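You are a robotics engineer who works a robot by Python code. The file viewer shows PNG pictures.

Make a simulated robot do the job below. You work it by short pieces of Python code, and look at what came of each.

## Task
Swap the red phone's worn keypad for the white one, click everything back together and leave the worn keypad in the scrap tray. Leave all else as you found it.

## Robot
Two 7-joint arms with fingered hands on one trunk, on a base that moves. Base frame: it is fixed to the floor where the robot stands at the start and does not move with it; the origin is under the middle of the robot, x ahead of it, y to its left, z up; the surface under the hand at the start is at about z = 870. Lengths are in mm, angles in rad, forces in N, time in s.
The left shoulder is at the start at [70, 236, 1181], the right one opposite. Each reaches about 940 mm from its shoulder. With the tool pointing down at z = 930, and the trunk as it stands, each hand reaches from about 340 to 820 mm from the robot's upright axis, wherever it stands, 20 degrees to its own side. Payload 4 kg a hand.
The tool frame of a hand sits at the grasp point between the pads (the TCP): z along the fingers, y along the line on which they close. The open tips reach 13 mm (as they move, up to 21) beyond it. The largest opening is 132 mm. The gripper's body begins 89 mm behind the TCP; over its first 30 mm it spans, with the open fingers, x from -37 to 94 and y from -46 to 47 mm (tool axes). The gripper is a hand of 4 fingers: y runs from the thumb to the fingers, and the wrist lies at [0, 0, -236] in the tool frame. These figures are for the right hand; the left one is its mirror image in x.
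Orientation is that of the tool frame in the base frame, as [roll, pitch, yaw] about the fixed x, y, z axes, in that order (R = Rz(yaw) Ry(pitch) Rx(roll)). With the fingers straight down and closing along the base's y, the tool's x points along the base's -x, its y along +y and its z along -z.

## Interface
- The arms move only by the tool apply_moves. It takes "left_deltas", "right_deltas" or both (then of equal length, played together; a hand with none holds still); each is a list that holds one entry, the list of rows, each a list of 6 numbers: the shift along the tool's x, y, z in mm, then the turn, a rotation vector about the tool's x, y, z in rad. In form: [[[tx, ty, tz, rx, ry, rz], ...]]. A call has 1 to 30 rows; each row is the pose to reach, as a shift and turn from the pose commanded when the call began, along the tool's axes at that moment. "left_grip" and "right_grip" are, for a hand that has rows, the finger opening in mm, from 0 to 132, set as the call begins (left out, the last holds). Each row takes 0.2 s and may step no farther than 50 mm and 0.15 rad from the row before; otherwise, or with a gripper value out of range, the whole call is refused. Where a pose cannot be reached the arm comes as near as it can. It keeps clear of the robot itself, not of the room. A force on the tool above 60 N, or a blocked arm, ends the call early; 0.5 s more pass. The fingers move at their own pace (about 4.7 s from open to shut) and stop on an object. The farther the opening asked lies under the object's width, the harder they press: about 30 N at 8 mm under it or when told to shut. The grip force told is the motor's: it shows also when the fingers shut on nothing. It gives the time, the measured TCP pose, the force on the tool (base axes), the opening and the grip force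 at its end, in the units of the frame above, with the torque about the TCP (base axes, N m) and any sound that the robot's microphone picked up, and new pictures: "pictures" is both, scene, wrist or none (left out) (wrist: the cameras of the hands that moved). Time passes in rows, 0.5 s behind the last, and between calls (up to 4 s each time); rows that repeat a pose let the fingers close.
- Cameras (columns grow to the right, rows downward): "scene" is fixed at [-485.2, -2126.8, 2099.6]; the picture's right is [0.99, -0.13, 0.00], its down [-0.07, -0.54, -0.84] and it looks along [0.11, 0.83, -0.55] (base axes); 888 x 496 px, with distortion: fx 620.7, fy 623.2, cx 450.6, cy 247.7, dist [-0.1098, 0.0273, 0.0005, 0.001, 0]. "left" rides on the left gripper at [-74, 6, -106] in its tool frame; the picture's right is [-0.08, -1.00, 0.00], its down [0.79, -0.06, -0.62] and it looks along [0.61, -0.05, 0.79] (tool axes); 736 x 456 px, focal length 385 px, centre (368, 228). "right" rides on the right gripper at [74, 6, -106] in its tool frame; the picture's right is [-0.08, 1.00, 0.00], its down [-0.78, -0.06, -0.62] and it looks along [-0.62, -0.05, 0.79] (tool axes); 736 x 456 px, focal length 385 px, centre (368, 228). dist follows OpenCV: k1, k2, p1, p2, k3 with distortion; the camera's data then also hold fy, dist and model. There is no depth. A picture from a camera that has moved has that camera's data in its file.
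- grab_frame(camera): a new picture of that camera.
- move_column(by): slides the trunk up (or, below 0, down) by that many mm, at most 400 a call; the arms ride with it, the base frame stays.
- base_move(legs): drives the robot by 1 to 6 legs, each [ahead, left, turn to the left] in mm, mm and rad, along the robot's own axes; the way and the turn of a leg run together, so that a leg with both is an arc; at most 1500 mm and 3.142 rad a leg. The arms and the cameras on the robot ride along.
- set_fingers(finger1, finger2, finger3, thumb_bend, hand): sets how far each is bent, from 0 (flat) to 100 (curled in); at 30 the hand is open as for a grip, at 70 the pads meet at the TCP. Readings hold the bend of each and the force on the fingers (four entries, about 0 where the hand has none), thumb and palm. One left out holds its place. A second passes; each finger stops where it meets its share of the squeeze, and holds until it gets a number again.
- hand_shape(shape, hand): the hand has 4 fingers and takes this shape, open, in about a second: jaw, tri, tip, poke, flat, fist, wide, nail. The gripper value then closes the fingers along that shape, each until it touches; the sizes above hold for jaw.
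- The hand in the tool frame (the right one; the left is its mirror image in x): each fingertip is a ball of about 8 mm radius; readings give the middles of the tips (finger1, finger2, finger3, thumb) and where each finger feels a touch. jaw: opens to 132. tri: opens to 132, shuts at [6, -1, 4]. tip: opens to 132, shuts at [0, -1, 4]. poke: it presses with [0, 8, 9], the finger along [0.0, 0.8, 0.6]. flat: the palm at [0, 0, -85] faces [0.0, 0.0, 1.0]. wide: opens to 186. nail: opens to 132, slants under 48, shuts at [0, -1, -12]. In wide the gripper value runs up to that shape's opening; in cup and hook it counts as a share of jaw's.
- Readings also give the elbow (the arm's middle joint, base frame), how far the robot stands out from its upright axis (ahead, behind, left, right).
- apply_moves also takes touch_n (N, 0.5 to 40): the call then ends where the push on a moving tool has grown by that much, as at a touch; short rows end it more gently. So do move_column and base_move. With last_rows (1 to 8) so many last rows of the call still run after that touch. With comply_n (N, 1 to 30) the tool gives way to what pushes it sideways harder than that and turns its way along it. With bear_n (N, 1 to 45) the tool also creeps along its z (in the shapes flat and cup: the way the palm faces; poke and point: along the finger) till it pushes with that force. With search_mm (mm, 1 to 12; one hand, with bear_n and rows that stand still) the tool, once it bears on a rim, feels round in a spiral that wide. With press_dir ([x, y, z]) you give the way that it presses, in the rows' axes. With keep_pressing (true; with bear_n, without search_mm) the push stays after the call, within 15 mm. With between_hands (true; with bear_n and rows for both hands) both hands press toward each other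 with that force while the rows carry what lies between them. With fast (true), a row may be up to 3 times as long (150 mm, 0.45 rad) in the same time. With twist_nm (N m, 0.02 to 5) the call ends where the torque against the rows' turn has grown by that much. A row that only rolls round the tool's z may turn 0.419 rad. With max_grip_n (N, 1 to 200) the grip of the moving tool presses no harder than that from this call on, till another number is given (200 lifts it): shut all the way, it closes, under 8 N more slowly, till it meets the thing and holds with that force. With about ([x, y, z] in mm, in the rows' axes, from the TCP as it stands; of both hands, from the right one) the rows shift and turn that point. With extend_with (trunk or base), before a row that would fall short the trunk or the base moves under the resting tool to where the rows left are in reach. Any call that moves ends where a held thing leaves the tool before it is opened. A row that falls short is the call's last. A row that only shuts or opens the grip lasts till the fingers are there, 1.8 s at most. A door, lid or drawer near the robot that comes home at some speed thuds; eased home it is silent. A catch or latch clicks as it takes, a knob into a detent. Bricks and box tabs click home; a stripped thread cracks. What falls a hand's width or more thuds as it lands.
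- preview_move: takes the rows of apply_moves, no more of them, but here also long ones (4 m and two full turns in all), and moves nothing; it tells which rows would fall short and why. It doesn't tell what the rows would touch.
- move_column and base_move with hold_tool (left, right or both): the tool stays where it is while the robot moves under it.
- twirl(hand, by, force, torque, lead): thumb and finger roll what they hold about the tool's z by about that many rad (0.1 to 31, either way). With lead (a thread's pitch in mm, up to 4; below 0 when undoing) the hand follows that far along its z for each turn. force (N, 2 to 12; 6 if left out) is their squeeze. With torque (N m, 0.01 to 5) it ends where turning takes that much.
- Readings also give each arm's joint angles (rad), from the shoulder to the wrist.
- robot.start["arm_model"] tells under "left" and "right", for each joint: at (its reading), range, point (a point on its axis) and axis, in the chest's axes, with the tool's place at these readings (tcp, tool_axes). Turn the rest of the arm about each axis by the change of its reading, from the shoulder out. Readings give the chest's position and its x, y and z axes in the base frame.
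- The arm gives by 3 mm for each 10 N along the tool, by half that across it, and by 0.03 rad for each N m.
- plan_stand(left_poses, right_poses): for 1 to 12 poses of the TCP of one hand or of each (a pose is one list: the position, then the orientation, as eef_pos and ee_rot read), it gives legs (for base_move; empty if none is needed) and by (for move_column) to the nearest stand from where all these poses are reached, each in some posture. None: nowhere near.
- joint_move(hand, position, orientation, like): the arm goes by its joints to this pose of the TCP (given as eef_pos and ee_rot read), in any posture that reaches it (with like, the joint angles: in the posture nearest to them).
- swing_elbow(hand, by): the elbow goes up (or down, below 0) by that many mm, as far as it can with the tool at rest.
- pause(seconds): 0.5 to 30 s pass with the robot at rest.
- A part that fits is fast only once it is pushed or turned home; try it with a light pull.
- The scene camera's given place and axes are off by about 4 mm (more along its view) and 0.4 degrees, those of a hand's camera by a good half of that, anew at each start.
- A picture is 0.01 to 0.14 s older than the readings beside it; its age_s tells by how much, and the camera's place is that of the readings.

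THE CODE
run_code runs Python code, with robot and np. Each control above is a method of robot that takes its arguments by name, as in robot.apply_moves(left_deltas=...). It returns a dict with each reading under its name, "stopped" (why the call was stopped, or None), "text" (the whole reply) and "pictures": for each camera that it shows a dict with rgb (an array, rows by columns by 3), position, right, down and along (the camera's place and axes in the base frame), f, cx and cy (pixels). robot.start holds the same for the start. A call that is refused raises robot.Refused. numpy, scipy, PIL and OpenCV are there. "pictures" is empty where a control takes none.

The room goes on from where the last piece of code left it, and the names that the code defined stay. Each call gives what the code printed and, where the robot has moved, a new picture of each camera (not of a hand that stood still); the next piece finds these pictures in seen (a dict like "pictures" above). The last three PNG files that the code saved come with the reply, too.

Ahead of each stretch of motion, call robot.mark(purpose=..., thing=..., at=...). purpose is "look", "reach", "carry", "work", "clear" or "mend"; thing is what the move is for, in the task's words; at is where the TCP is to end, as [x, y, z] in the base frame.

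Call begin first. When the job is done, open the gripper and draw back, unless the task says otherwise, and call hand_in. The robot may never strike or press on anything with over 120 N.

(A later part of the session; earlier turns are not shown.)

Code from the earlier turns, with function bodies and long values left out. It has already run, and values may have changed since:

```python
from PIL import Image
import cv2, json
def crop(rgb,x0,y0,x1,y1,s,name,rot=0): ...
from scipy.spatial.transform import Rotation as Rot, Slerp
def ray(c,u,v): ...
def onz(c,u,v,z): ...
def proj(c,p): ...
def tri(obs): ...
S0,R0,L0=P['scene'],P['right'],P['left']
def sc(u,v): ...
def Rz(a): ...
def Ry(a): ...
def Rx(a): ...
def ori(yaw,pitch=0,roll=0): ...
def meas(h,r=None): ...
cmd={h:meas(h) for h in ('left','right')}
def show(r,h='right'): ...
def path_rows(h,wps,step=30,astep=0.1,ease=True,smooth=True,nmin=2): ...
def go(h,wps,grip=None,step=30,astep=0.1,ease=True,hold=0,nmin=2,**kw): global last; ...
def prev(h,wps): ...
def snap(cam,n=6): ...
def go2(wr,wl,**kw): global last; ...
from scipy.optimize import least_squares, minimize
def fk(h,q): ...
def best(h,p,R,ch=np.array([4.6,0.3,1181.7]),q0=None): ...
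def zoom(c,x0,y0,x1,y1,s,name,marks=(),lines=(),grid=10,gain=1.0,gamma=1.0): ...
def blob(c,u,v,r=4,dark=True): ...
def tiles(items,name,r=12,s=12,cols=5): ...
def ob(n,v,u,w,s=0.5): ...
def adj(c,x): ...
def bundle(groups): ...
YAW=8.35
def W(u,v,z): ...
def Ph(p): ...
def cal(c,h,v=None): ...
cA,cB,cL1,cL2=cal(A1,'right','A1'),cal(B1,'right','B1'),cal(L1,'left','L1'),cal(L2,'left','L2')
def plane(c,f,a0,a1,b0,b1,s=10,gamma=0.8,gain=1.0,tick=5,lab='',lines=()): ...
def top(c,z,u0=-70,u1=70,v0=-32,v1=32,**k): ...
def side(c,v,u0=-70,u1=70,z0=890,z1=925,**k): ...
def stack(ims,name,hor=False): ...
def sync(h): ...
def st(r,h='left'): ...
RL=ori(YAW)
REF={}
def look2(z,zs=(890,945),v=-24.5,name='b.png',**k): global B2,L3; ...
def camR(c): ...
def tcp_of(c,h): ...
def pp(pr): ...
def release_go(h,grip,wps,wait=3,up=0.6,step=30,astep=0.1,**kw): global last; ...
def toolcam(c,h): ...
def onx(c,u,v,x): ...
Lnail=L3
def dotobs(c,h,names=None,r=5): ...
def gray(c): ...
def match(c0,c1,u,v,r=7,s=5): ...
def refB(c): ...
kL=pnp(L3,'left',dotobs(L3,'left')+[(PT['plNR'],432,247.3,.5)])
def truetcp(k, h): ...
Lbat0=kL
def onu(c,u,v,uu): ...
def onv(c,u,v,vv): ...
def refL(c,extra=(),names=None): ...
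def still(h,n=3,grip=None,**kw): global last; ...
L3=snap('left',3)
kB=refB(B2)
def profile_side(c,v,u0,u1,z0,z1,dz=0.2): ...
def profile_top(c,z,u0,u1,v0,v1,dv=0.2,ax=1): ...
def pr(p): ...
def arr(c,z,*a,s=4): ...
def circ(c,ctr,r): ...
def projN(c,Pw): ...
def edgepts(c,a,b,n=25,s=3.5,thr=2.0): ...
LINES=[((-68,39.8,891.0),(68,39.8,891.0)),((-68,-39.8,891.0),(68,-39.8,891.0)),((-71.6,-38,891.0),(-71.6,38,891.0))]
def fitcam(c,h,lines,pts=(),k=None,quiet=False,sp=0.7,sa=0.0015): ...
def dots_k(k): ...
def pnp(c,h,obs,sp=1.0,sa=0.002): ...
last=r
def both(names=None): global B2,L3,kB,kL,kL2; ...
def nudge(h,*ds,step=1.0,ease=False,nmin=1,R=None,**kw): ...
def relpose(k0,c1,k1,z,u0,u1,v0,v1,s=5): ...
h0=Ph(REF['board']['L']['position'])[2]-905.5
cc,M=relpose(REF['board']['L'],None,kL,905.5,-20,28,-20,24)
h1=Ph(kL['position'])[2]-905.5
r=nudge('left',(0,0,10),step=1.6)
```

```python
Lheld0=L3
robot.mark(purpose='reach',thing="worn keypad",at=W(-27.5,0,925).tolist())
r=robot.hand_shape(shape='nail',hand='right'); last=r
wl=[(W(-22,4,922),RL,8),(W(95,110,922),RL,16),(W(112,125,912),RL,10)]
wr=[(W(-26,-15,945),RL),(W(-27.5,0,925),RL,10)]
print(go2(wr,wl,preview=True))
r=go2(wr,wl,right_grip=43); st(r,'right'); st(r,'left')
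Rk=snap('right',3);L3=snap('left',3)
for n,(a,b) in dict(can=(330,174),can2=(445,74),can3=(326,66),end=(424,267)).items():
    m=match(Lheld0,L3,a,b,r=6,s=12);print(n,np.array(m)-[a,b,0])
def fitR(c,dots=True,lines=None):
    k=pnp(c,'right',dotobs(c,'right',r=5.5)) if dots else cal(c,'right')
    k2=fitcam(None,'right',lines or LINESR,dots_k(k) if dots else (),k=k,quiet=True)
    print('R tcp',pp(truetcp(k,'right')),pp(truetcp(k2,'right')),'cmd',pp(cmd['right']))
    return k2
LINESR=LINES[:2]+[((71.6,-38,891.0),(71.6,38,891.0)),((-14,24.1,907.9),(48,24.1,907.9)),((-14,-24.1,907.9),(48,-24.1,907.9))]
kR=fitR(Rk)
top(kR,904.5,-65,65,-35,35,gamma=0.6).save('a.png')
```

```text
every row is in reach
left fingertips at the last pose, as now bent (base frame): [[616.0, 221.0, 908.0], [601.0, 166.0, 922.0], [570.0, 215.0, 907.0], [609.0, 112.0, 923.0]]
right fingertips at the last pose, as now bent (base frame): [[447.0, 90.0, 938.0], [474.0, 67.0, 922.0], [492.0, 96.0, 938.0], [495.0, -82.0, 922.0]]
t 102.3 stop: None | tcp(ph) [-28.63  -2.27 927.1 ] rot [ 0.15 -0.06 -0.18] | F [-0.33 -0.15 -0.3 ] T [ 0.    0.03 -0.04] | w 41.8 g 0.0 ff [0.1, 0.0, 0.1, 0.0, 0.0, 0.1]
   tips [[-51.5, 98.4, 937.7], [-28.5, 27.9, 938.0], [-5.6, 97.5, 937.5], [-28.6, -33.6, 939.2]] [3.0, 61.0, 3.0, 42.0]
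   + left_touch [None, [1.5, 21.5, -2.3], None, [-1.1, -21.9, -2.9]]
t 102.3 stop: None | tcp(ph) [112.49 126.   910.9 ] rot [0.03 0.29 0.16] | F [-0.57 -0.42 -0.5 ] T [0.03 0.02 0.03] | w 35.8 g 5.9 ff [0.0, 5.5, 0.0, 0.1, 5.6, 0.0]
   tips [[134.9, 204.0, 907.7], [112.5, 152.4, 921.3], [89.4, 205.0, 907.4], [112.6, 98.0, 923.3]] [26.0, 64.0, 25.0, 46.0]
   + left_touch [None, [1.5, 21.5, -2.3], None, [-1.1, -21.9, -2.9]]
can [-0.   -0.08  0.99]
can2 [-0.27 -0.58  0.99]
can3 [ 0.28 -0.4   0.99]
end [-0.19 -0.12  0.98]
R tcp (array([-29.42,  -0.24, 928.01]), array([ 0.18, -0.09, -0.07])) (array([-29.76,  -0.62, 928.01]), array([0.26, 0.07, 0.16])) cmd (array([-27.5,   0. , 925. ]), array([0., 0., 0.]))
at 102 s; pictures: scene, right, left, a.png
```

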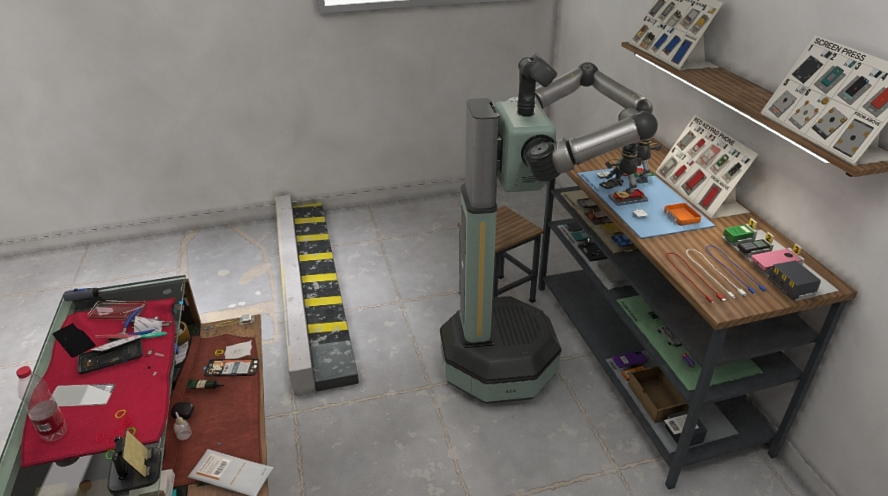

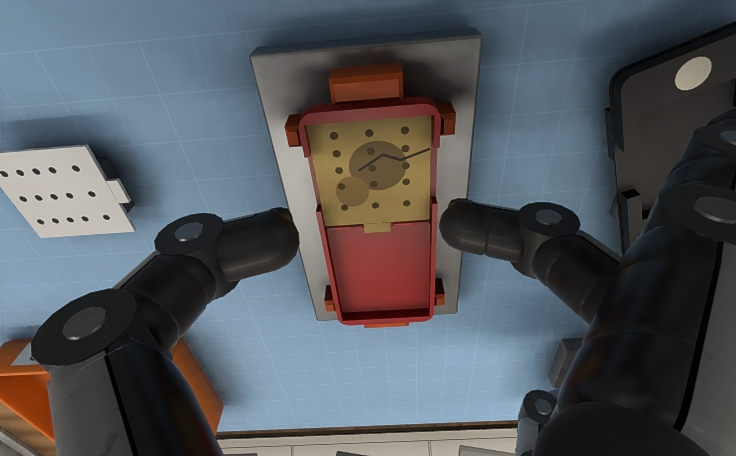

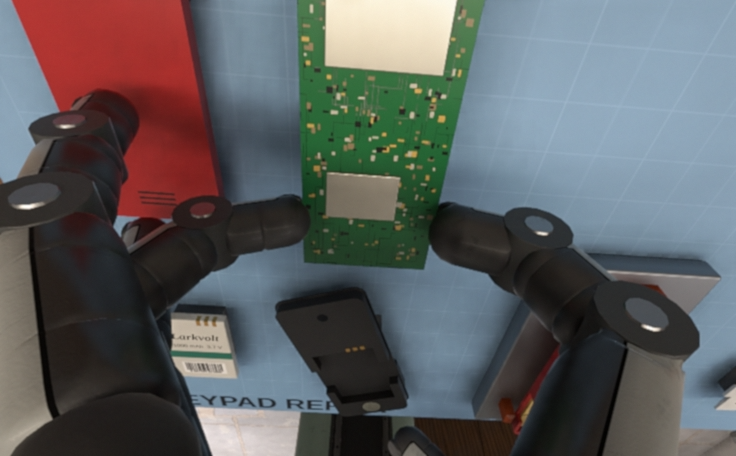

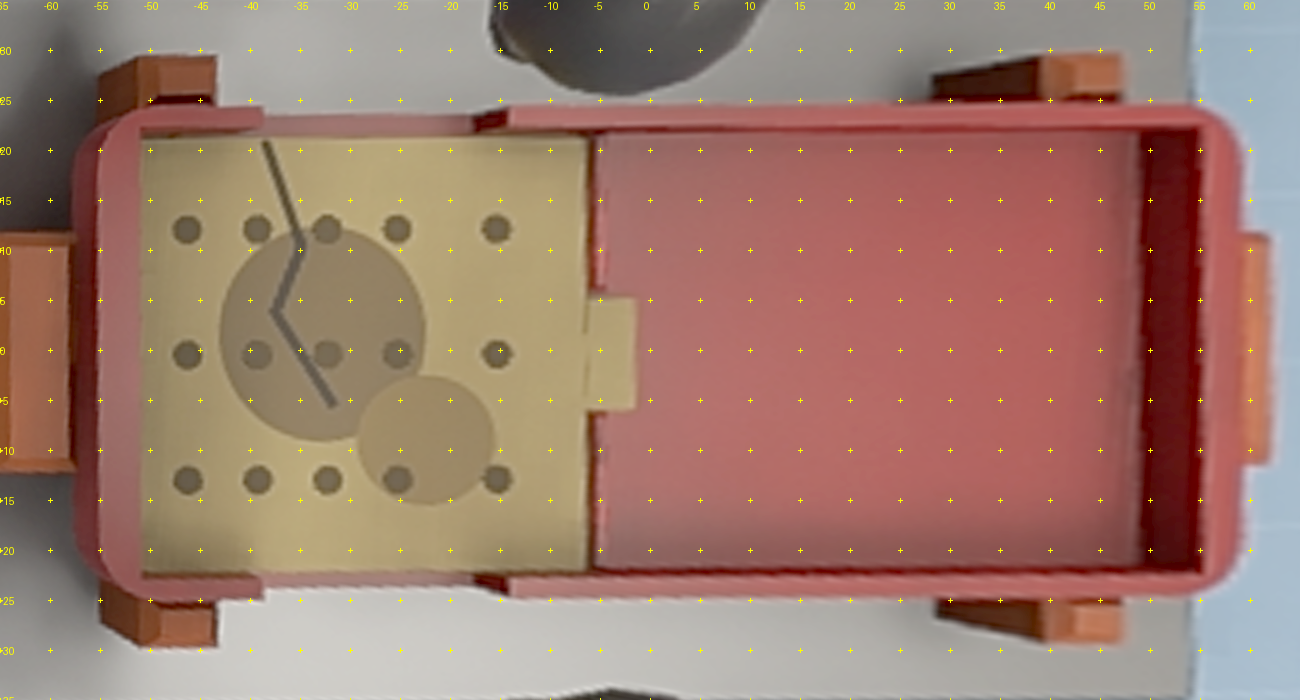

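```python
Rk0=kR
t=Ph(truetcp(kR,'right')[0])
zoom(kR,260,185,480,270,7,'a.png',gamma=0.5,gain=1.4)
zoom(Lnail,736-480,185,736-260,270,7,'b.png',gamma=0.5,gain=1.4,marks=[(282,197),(453,207)])
stack([Image.open('a.png').copy(),Image.open('b.png').transpose(Image.FLIP_LEFT_RIGHT)],'a.png')
print(onu(kR,452,201,t[0]-4),onu(kR,288,211,t[0]-4.5),onu(kR,439.5,226,t[0]),onu(kR,299,240,t[0]))
print(Ph(kR['position'])-t, Ph(Lbat0['position'])-Ph(truetcp(Lbat0,'left')[0]))
WD={}
for i,uu in enumerate((-15.3,-25.3,-32.3,-39.3,-46.3)):
    for j,vv in enumerate((12.2,-0.35,-12.9)):
        q=blob(kR,*proj(kR,W(uu,vv,904.5)),5.5);WD[i,j]=Ph(onz(kR,*q,904.5))
print({k:v[:2].round(2).tolist() for k,v in WD.items() if k[0] in(0,4)})
top(kR,894.2,-90,50,50,180,s=7,gamma=0.6,tick=10).save('b.png')
cR0=cal(R0,'right','R0')
for a in [(397,120),(580,85),(416,243)]: print(Ph(onz(cR0,*a,900)))
top(cR0,900,70,220,-260,-110,s=5,tick=10).save('c.png')
stack([top(cR0,902,70,220,-260,-110,s=4,tick=10),top(cA,902,70,220,-260,-110,s=4,tick=10)],'c.png',True)
```

```text
[-33.76  24.32 931.83] [-34.26 -27.56 932.07] [-29.76  19.51 938.99] [-29.76 -23.54 941.51]
[-72.99   3.93 104.2 ] [ 73.38   6.69 106.98]
{(0, 0): [-15.35, 12.09], (0, 1): [-15.3, -0.45], (0, 2): [-15.31, -12.93], (4, 0): [-46.3, 12.02], (4, 1): [-46.26, -0.52], (4, 2): [-46.22, -13.08]}
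[  81.08 -246.34  900.  ]
[  84.2  -134.31  900.  ]
[ 185.99 -250.01  900.  ]
at 102 s; pictures: a.png, b.png, c.png
```

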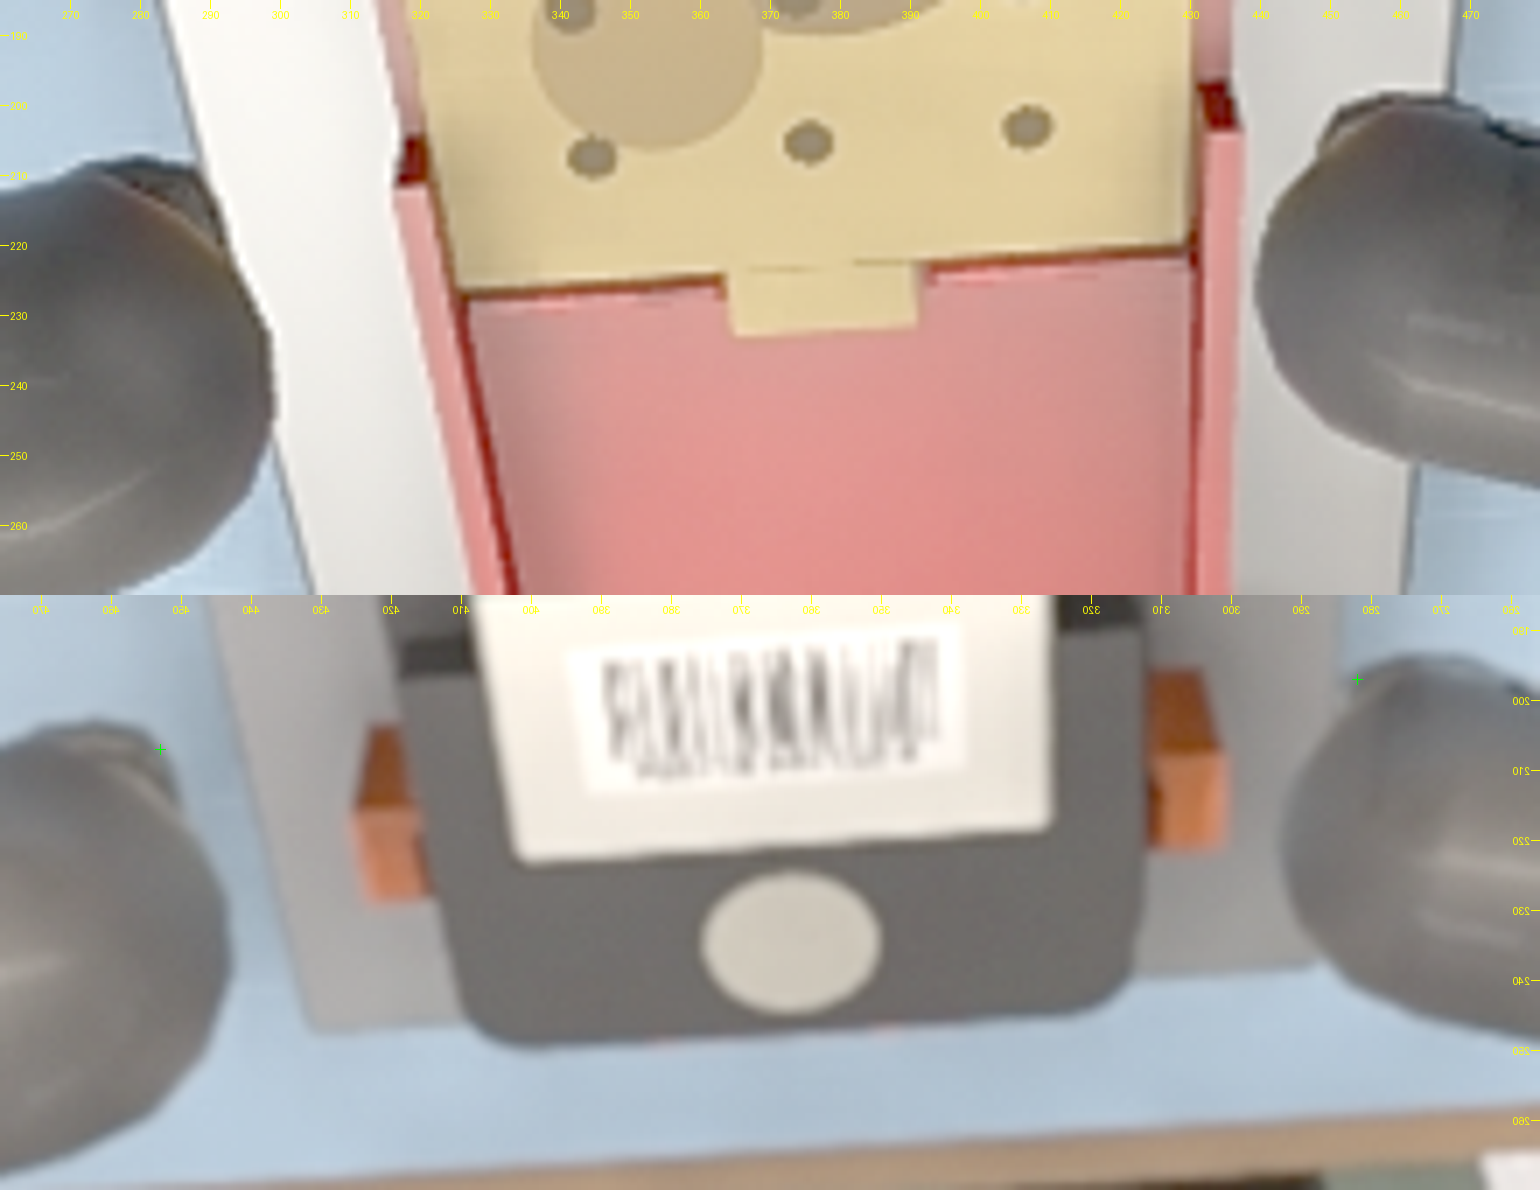

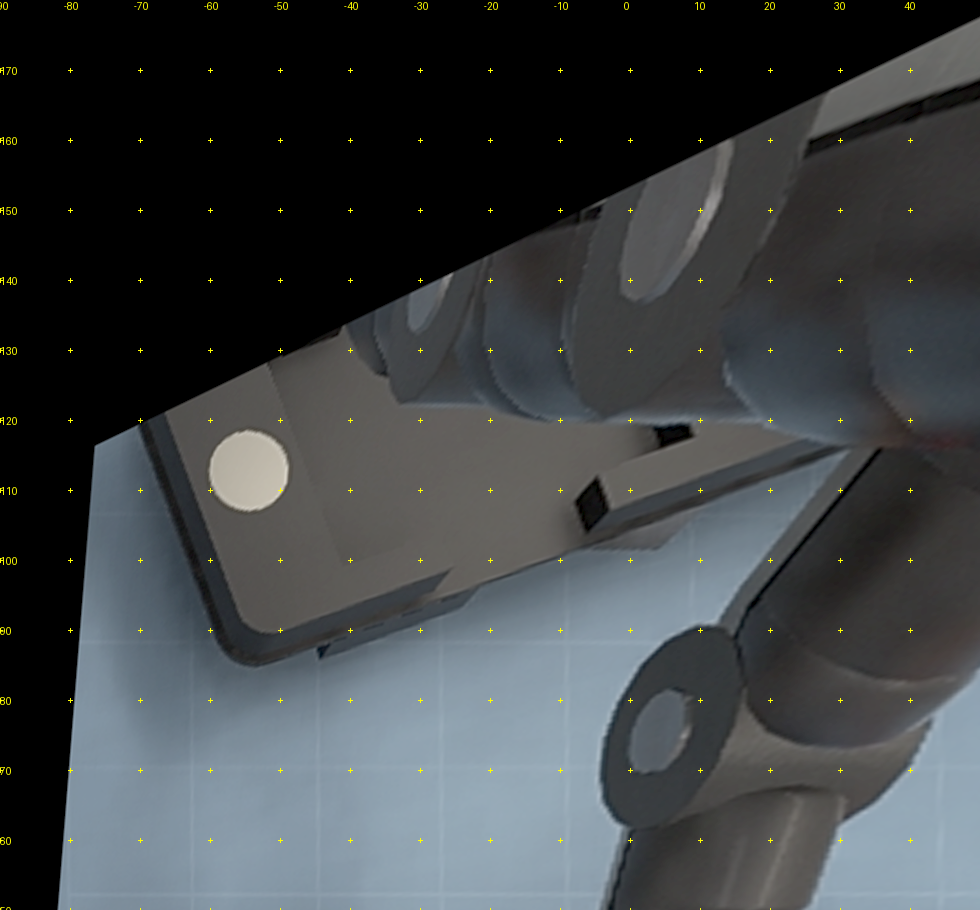

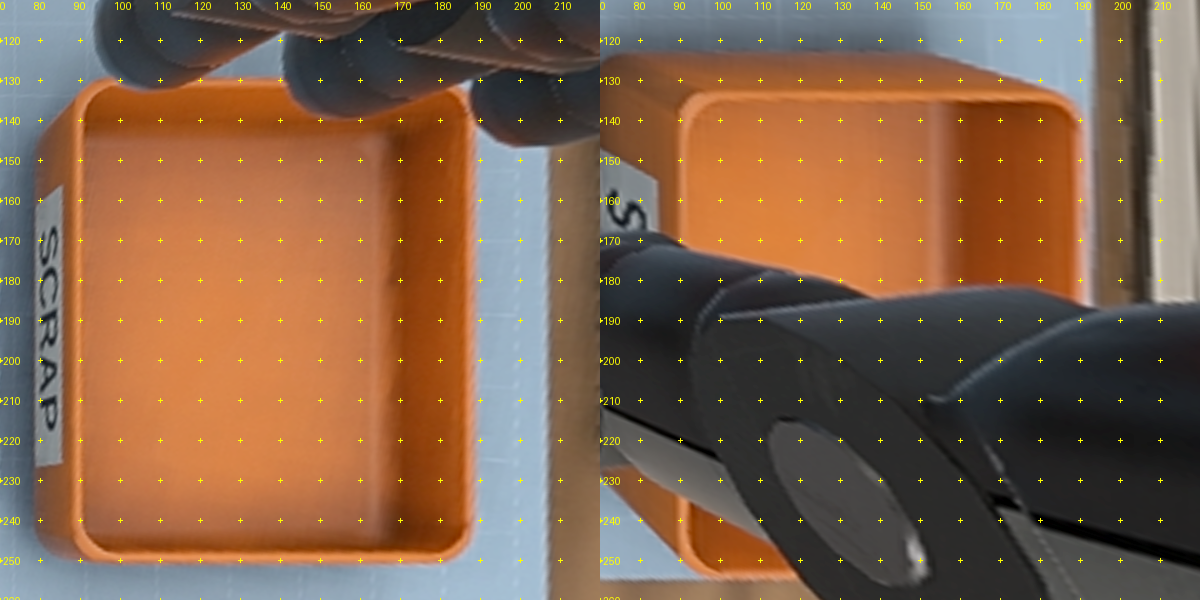

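```python
robot.mark(purpose='reach',thing="worn keypad",at=W(-26.3,1.1,897.8).tolist())
r=go('right',[(W(-26.3,1.1,908),RL,9),(W(-26.3,1.1,898.0),RL,3)],touch_n=3); st(r,'right')
def nailpos(k):
    t=Ph(truetcp(k,'right')[0])
    a=match(Rk0,k,455,203,r=7,s=14);b=match(Rk0,k,285,212,r=7,s=14)
    print('nails',onu(k,a[0]-3,a[1]-2,t[0]-4),onu(k,b[0]+3,b[1]-1,t[0]-4.5),a[2],b[2])
Rk=snap('right',3);kR=fitR(Rk);nailpos(kR)
top(kR,904.5,-65,65,-35,35,gamma=0.6).save('a.png')
```

```text
t 104.2 stop: None | tcp(ph) [-27.39  -0.02 900.  ] rot [ 0.15 -0.06 -0.29] | F [0.41 0.75 0.1 ] T [0.01 0.01 0.  ] | w 41.8 g 0.1 ff [0.0, 0.1, 0.0, 0.1, 0.1, 0.0]
   tips [[-50.1, 100.7, 910.6], [-27.2, 30.1, 910.9], [-4.2, 99.7, 910.4], [-27.5, -31.4, 912.1]] [3.0, 61.0, 3.0, 42.0]
   + left_touch [None, [1.3, 21.3, -2.8], None, [-1.4, -21.9, -2.8]]
R tcp (array([-27.76,   2.23, 901.92]), array([ 0.18, -0.18, -0.06])) (array([-27.75,   1.94, 901.91]), array([ 0.24, -0.04, -0.  ])) cmd (array([-26.3,   1.1, 898. ]), array([0., 0., 0.]))
nails [-31.75  26.86 905.79] [-32.25 -24.92 906.18] 0.99627364 0.93845046
at 104 s; pictures: scene, right, a.png
```

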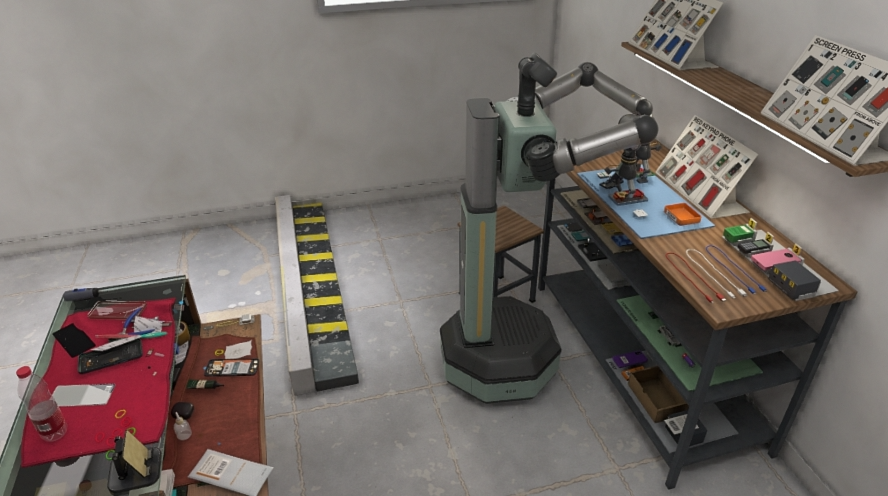

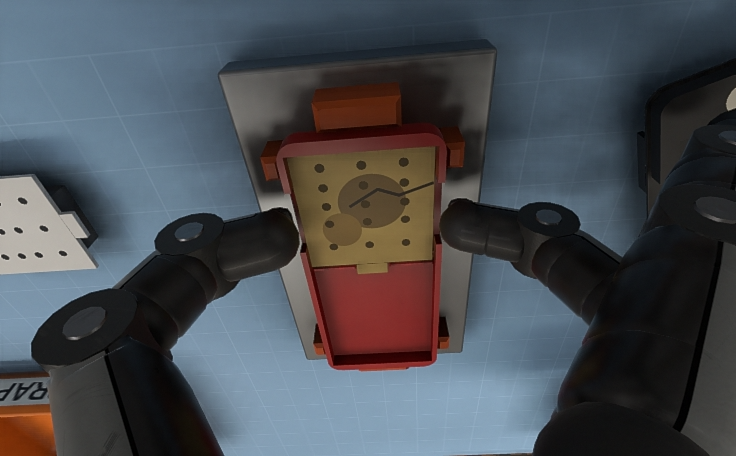

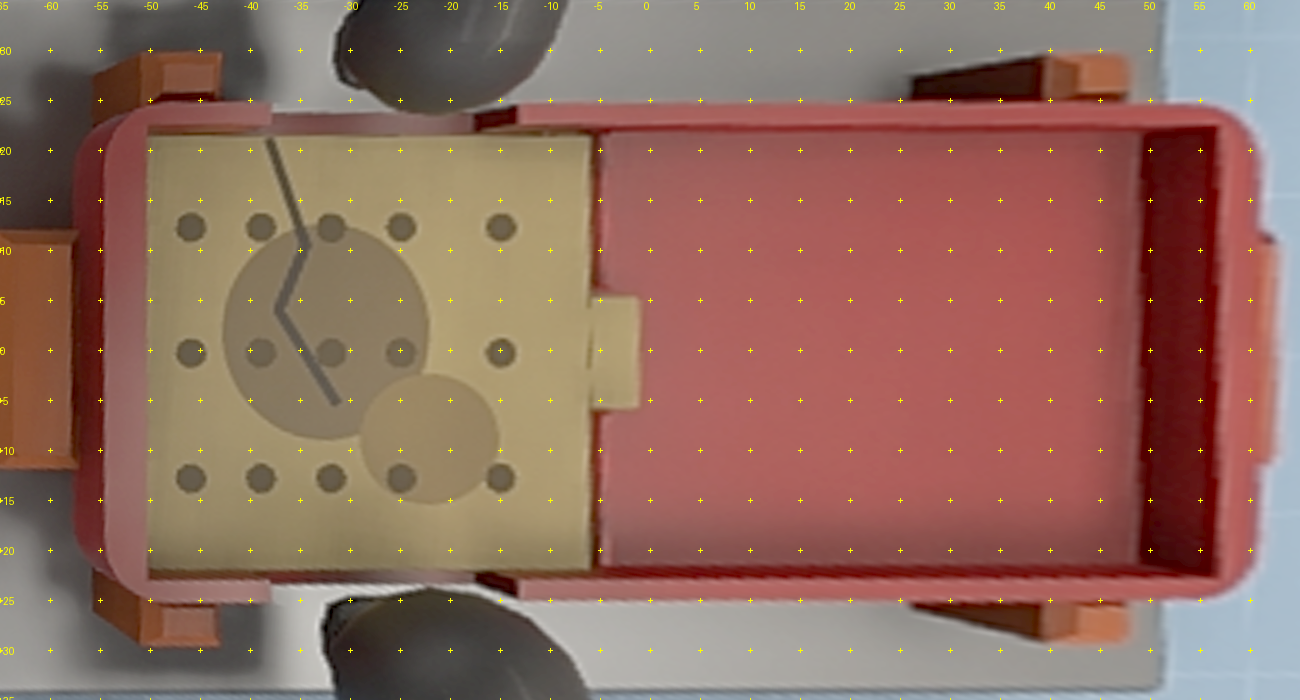

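```python
r=nudge('right',(-0.3,-1.3,-1.1),step=0.9)
r=still('right',4,grip=26,max_grip_n=6); st(r,'right')
Rk=snap('right',3);kR=fitR(Rk);nailpos(kR)
top(kR,904.5,-65,65,-35,35,gamma=0.6).save('a.png')
```

```text
t 110.4 stop: None | tcp(ph) [-29.38  -0.44 898.6 ] rot [ 0.15 -0.06 -0.18] | F [0.05 2.42 1.  ] T [ 0.01 -0.    0.01] | w 39.1 g 6.6 ff [0.0, 5.4, 0.0, 0.0, 3.2, 0.0]
   tips [[-52.5, 84.0, 896.4], [-29.5, 27.4, 909.1], [-5.8, 75.9, 894.6], [-30.1, -27.2, 911.4]] [18.0, 62.0, 27.0, 47.0]
   + left_mean force [-0.06, -0.01, -0.23]
   + left_touch [None, [1.1, 21.2, -3.7], None, [-0.8, -22.1, -2.9]]
   + right_mean force [-0.1, 1.94, 0.77]
   + right_touch [None, [-4.8, 24.8, -2.6], None, [2.0, -21.2, -4.2]]
R tcp (array([-29.14,   1.02, 900.66]), array([ 0.26, -0.13,  0.01])) (array([-29.12,   0.99, 900.73]), array([0.28, 0.01, 0.01])) cmd (array([-26.6,  -0.2, 896.9]), array([0., 0., 0.]))
nails [-33.12  25.03 904.35] [-33.62 -25.98 904.66] 0.9523569 0
at 111 s; pictures: scene, a.png
```

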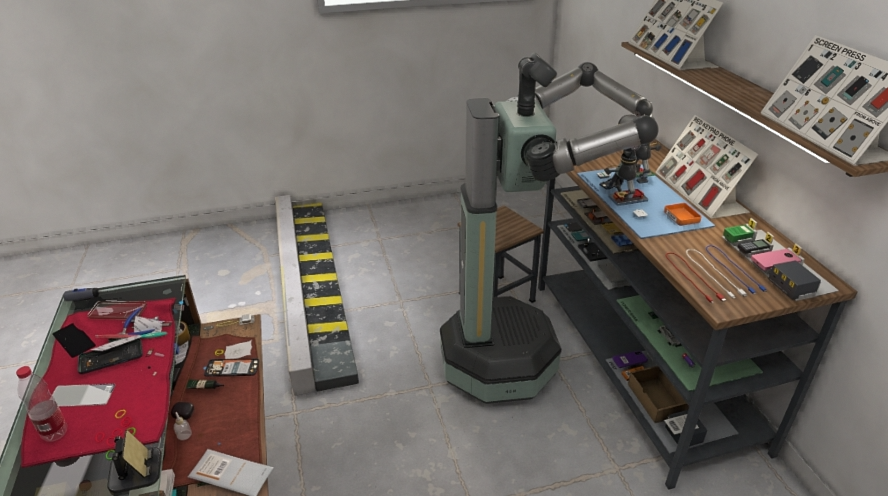

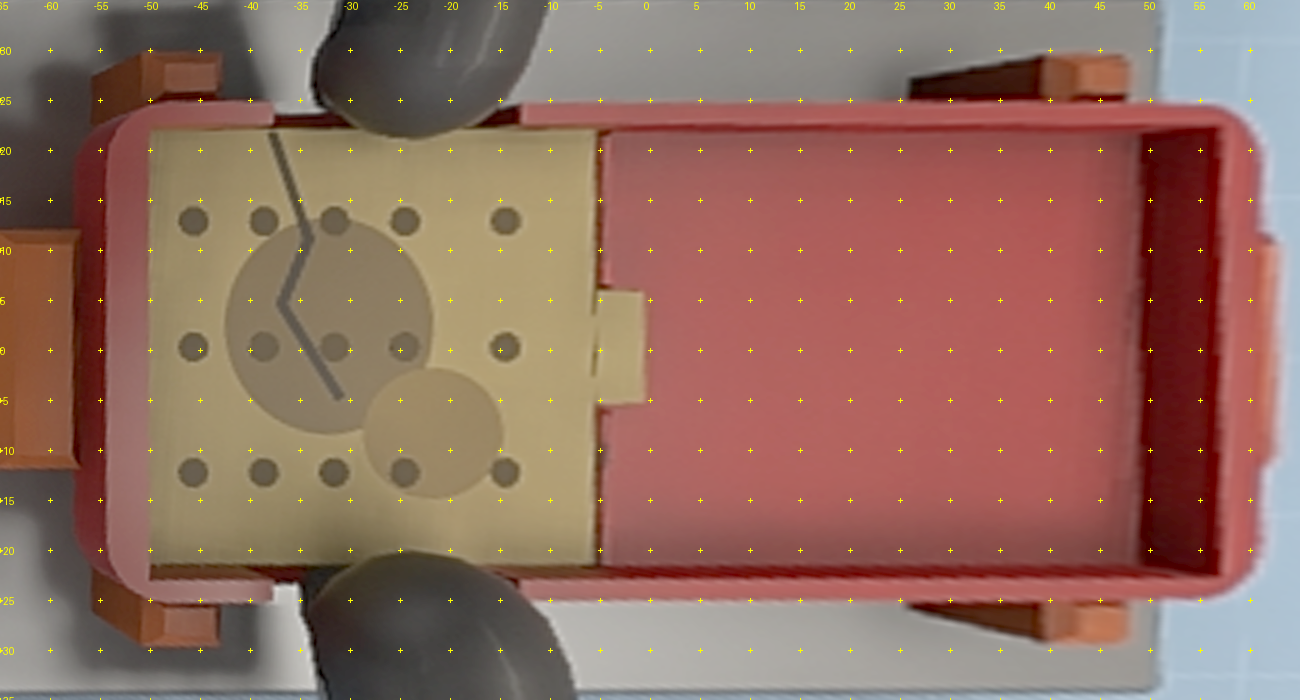

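```python
RK=ori(YAW,0,1.1)
r=nudge('right',(0,-0.3,0.5),step=0.5,R=RK,hold=2); st(r,'right')
def creep():
    c=snap('left',1)
    print('creep',[(n,(np.array(match(Lheld0,c,a,b,r=6,s=14))-[a,b,0]).round(2).tolist()) for n,(a,b) in dict(can=(330,174),can2=(445,74),end=(424,267)).items()])
creep()
Rk=snap('right',3);kR=fitR(Rk)
top(kR,904.5,-65,65,-35,35,gamma=0.6).save('a.png')
```

```text
t 113.4 stop: None | tcp(ph) [-29.49  -0.52 898.7 ] rot [ 1.18  0.17 -0.24] | F [ 1.54  0.89 -0.5 ] T [-0.02  0.    0.  ] | w 38.5 g 5.8 ff [0.1, 4.3, 0.0, 0.0, 3.3, 0.0]
   tips [[-52.5, 84.0, 898.1], [-29.9, 27.1, 908.4], [-5.9, 75.8, 896.0], [-30.2, -27.5, 911.0]] [18.0, 62.0, 27.0, 47.0]
   + left_mean force [0.26, -0.69, -0.19]
   + left_touch [None, [1.5, 20.2, -3.1], None, [-0.9, -22.8, -2.8]]
   + right_mean force [0.28, 1.32, -0.21]
   + right_touch [None, [-5.7, 24.9, -1.0], None, [1.0, -21.3, -3.5]]
creep [('can', [-0.0, -0.08, 0.99]), ('can2', [-0.27, -0.53, 0.99]), ('end', [-0.18, -0.13, 0.98])]
R tcp (array([-29.14,   0.93, 900.71]), array([1.01, 0.26, 0.01])) (array([-29.2 ,   0.95, 900.95]), array([1.08, 0.4 , 0.02])) cmd (array([-26.6,  -0.5, 897.4]), array([ 1.1,  0. , -0. ]))
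at 114 s; pictures: scene, a.png
```

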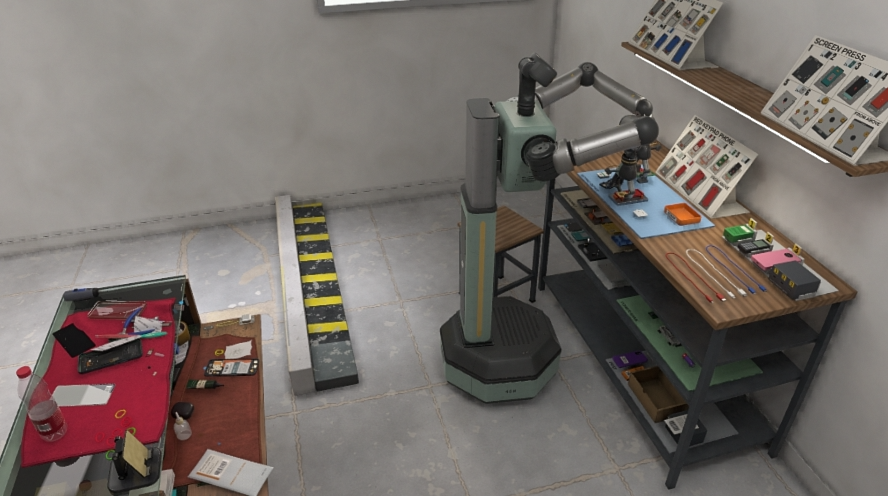

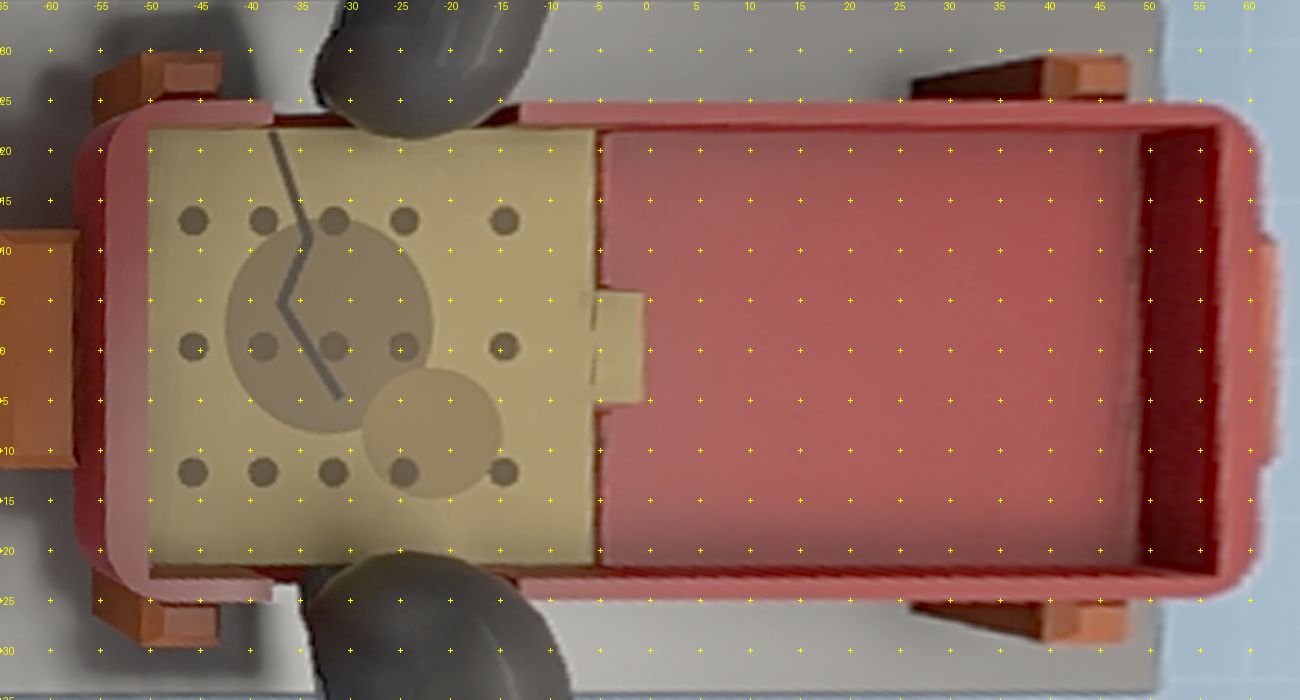

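```python
robot.mark(purpose='mend',thing="worn keypad",at=W(-26.6,-0.5,898).tolist())
RK=ori(YAW,0,1.3)
r=nudge('right',(0,0,0.6),step=0.3,R=RK,grip=43,hold=1); st(r,'right')
r=still('right',4,grip=26,max_grip_n=6); st(r,'right')
Rk=snap('right',3);kR=fitR(Rk)
top(kR,904.5,-65,65,-35,35,gamma=0.6).save('a.png')
```

```text
t 114.9 stop: None | tcp(ph) [-29.55  -0.92 899.  ] rot [ 1.47  0.17 -0.07] | F [ 0.26  0.37 -0.4 ] T [0.01 0.02 0.02] | w 41.5 g 0.1 ff [0.0, 0.0, 0.1, 0.0, 0.1, 0.0]
   tips [[-52.4, 96.2, 910.0], [-29.4, 28.6, 910.1], [-7.4, 99.1, 911.3], [-30.1, -31.6, 910.9]] [5.0, 60.0, 4.0, 43.0]
   + left_touch [None, [1.4, 20.9, -2.6], None, [-1.5, -22.4, -2.8]]
t 116.6 stop: None | tcp(ph) [-29.52  -0.72 899.3 ] rot [ 1.47  0.17 -0.07] | F [-0.22  1.25  1.1 ] T [-0.05 -0.01  0.03] | w 36.3 g 5.8 ff [0.1, 5.3, 0.0, 0.0, 4.8, 0.0]
   tips [[-52.2, 86.5, 901.5], [-29.5, 24.8, 910.4], [-6.1, 83.3, 899.9], [-29.3, -28.7, 910.2]] [17.0, 63.0, 20.0, 46.0]
   + left_mean force [-0.04, 0.21, -0.3]
   + left_touch [None, [0.4, 21.7, -3.1], None, [-1.2, -22.0, -2.5]]
   + right_mean force [-0.05, 0.02, 0.58]
   + right_touch [None, [-0.1, 21.6, -3.4], None, [-0.1, -22.1, -3.3]]
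R tcp (array([-29.65,   1.08, 901.63]), array([1.49, 0.11, 0.12])) (array([-28.17,   0.93, 901.94]), array([ 1.5 ,  0.03, -0.2 ])) cmd (array([-26.6,  -0.5, 898. ]), array([ 1.3,  0. , -0. ]))
at 117 s; pictures: scene, a.png
```

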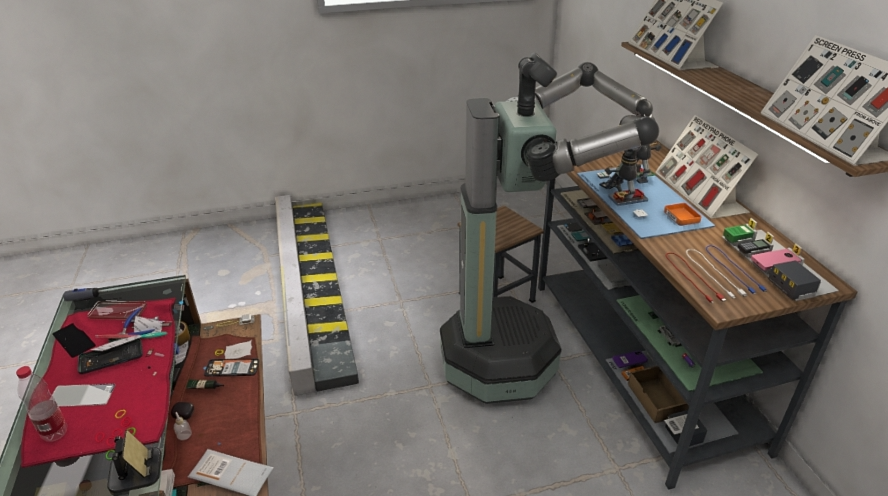

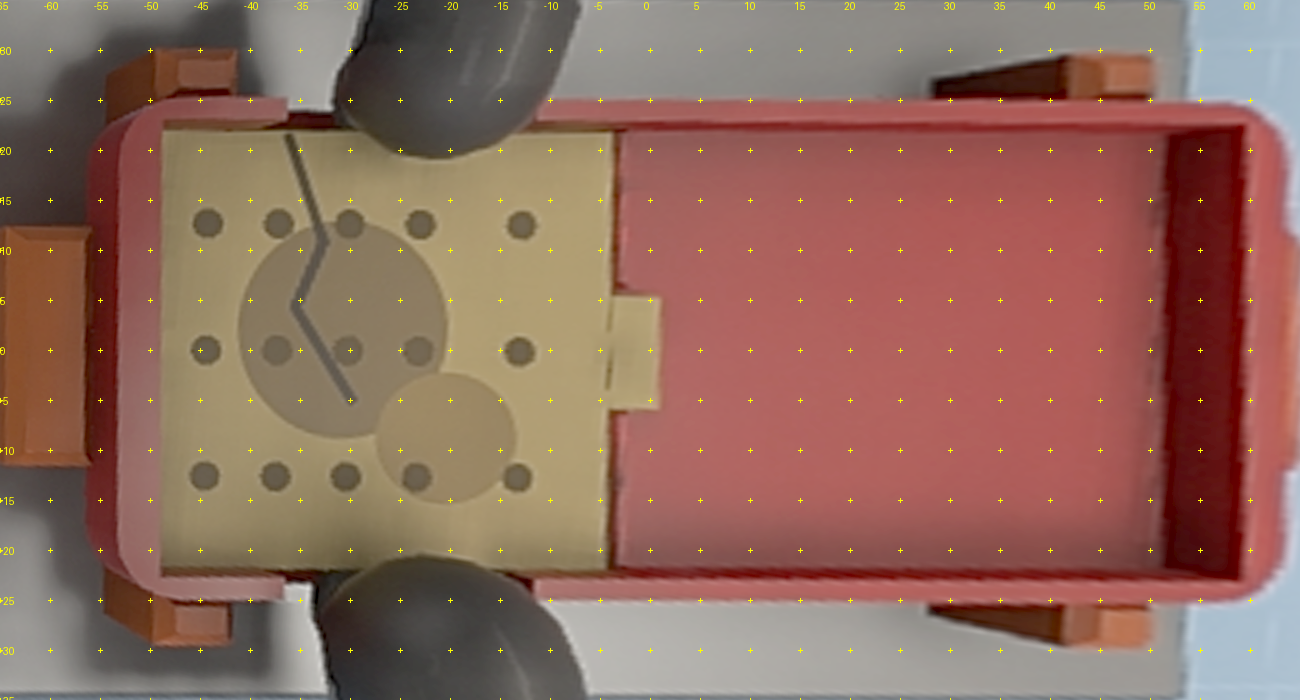

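```python
REF['key']=dict(raw=Rk,R=kR,r=last,cmd=cmd['right'])
RT=ori(YAW,0,9)
w=[(W(-26.6,-0.5,906),RK,2.5),(W(-24,-6,926),RK,10),(W(-5,-40,934),RK,20),(W(118,-168,930),RT,25),(W(132,-181,915),RT,12),(W(132,-181,903),RT,8)]
print(prev('right',w+[(W(132,-181,884),RT)]))
robot.mark(purpose='carry',thing="worn keypad",at=W(132,-181,885).tolist())
r=go('right',w); st(r,'right')
Rk=snap('right',3)
k=cal(Rk,'right')
stack([top(k,903,70,220,-260,-100,s=5,tick=10),top(k,880,70,220,-260,-100,s=5,tick=10)],'a.png',True)
```

```text
every row is in reach
right fingertips at the last pose, as now bent (base frame): [[632.0, -82.0, 899.0], [664.0, -140.0, 900.0], [678.0, -78.0, 897.0], [671.0, -193.0, 892.0]]
t 118.7 stop: stopped in row 9 (right hand): the held thing left the tool; the commanded pose is now the measured one | tcp(ph) [-19.67 -19.04 928.3 ] rot [ 1.64  0.17 -0.07] | F [-0.87  0.94 -0.1 ] T [ 0.01 -0.03 -0.02] | w 26.1 g 0.1 ff [0.0, 0.0, 0.0, 0.1, 0.0, 0.1]
   tips [[-42.2, 79.7, 940.5], [-20.3, 0.3, 940.2], [3.4, 79.4, 940.4], [-19.4, -43.0, 939.9]] [5.0, 68.0, 5.0, 50.0]
   + left_touch [None, [0.9, 20.5, -3.0], None, [-0.5, -22.5, -2.3]]
   + stopped in row 9 (right hand) the held thing left the tool; the commanded pose is now the measured one
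at 119 s; pictures: scene, right, a.png
```

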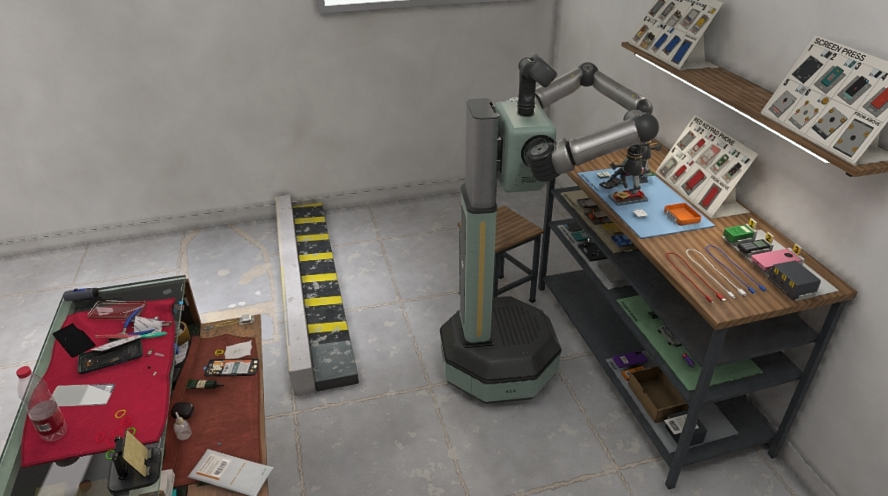

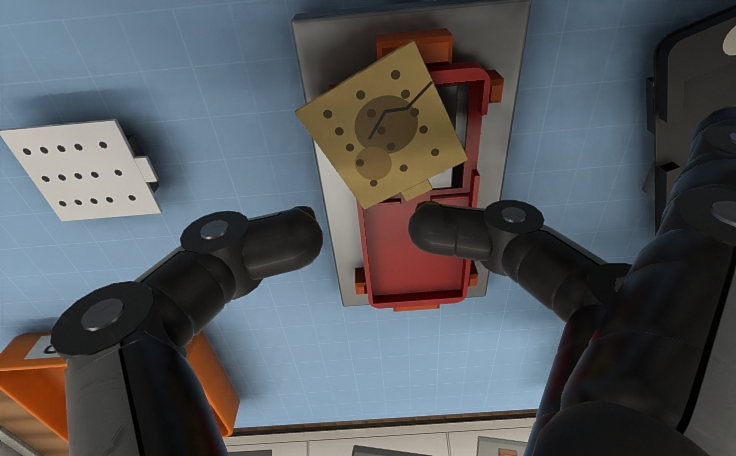

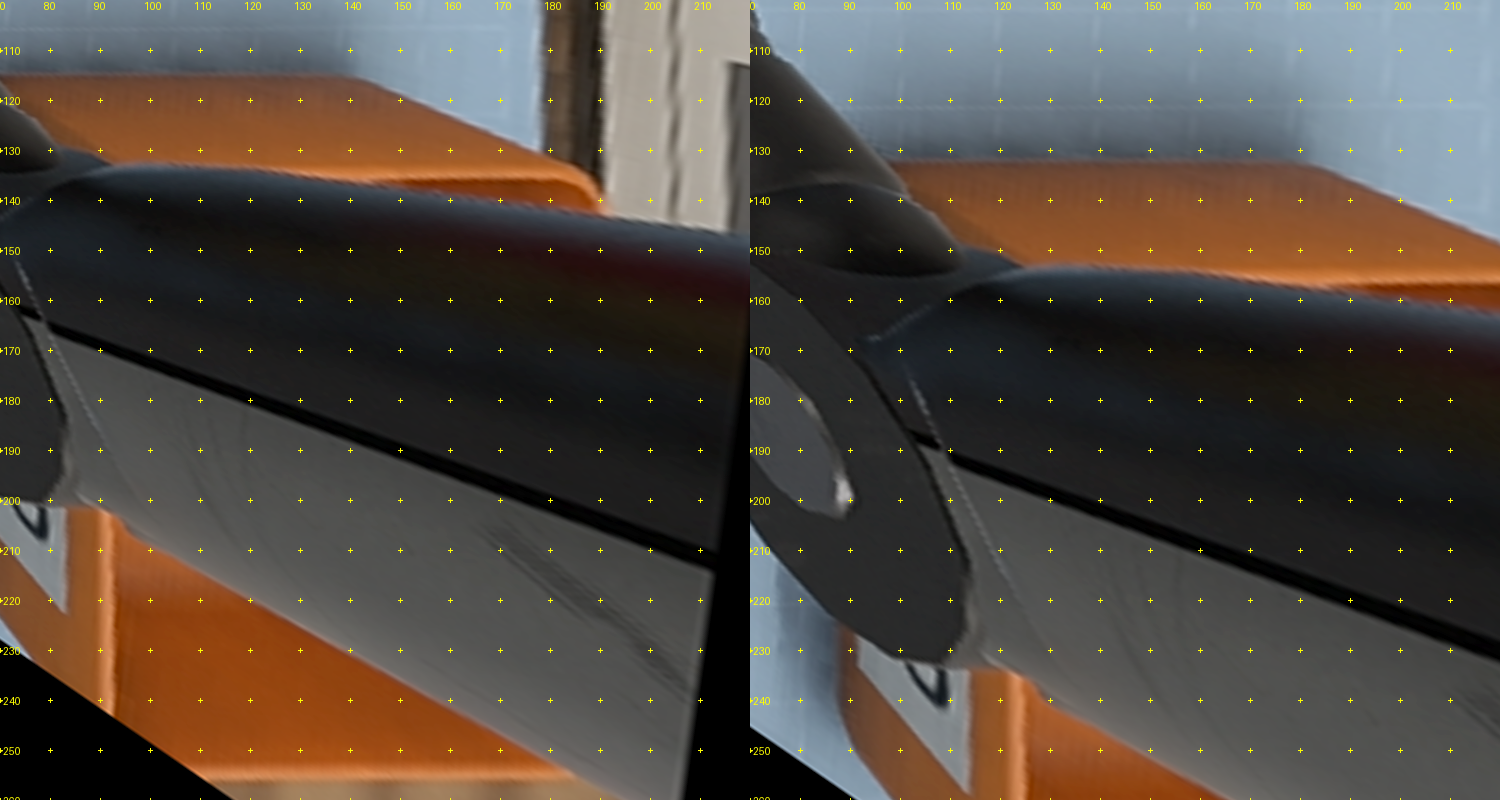

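```python
LINESR=LINES[:3]+[((71.6,-38,891.0),(71.6,38,891.0)),((-14,24.1,907.9),(48,24.1,907.9)),((-14,-24.1,907.9),(48,-24.1,907.9))]
kR=fitR(Rk)
KM={(i,j):np.array([x,y,0.]) for i,x in enumerate((14,4,-3,-10,-17)) for j,y in enumerate((12.55,0,-12.55))}
def fitkey(k,obs,x0,cols=None):
    def f(x): return np.concatenate([proj(k,W(*(Rot.from_rotvec(x[3:]).apply(m)+x[:3])))-q for m,q in obs])
    s=least_squares(f,x0,loss='soft_l1',f_scale=0.4,x_scale=[1,1,1,.02,.02,.02])
    J=s.jac;sd=np.sqrt(np.diag(np.linalg.inv(J.T@J)))*0.2
    print('key',s.x[:3],'rpy',Rot.from_rotvec(s.x[3:]).as_euler('xyz',degrees=True),'rms',np.sqrt((s.fun**2).mean()).round(2),'sd',sd[:3],np.degrees(sd[3:]))
    return s.x
g={(4,0):(395.5,74.5),(4,1):(361,94.5),(4,2):(327.5,114),(3,0):(405,94),(3,2):(339.5,131.5),(2,2):(350,147.5),(1,0):(423,129.5),(0,0):(434.7,152.5),(0,1):(403.5,168),(0,2):(373.7,183),(1,2):(360,163)}
obs=[(KM[a],np.array(blob(kR,*q,6))) for a,q in g.items()]
xk=fitkey(kR,obs,[-35,-12,910,0,0,0.45])
def keyline(x): return [W(*(Rot.from_rotvec(x[3:]).apply([a,b,0])+x[:3])) for a,b in [(23,21.8),(23,-21.8),(-23,-21.8),(-23,21.8),(23,21.8)]]
print([Ph(p).round(1).tolist() for p in keyline(xk)])
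zoom(kR,280,20,520,230,6,'a.png',gamma=0.6,lines=[keyline(xk)],marks=[q for m,q in obs])
top(kR,908,-80,65,-50,40,gamma=0.6,s=9).save('b.png')
L3=snap('left',3);zoom(L3,440,240,736,456,4,'c.png',gamma=0.6)
```

```text
R tcp (array([-20.54, -17.22, 930.96]), array([1.57, 0.11, 0.03])) (array([-20.32, -17.36, 931.34]), array([ 1.76,  0.26, -0.04])) cmd (array([-19.67, -19.04, 928.3 ]), array([ 1.64,  0.17, -0.07]))
key [-36.44 -11.17 911.69] rpy [ 0.74  1.24 25.  ] rms 0.06 sd [0.09 0.02 0.21] [0.32 0.31 0.09]
[[-24.8, 18.3, 911.5], [-6.4, -21.2, 910.9], [-48.1, -40.6, 911.9], [-66.5, -1.1, 912.5], [-24.8, 18.3, 911.5]]
at 119 s; pictures: a.png, b.png, c.png
```

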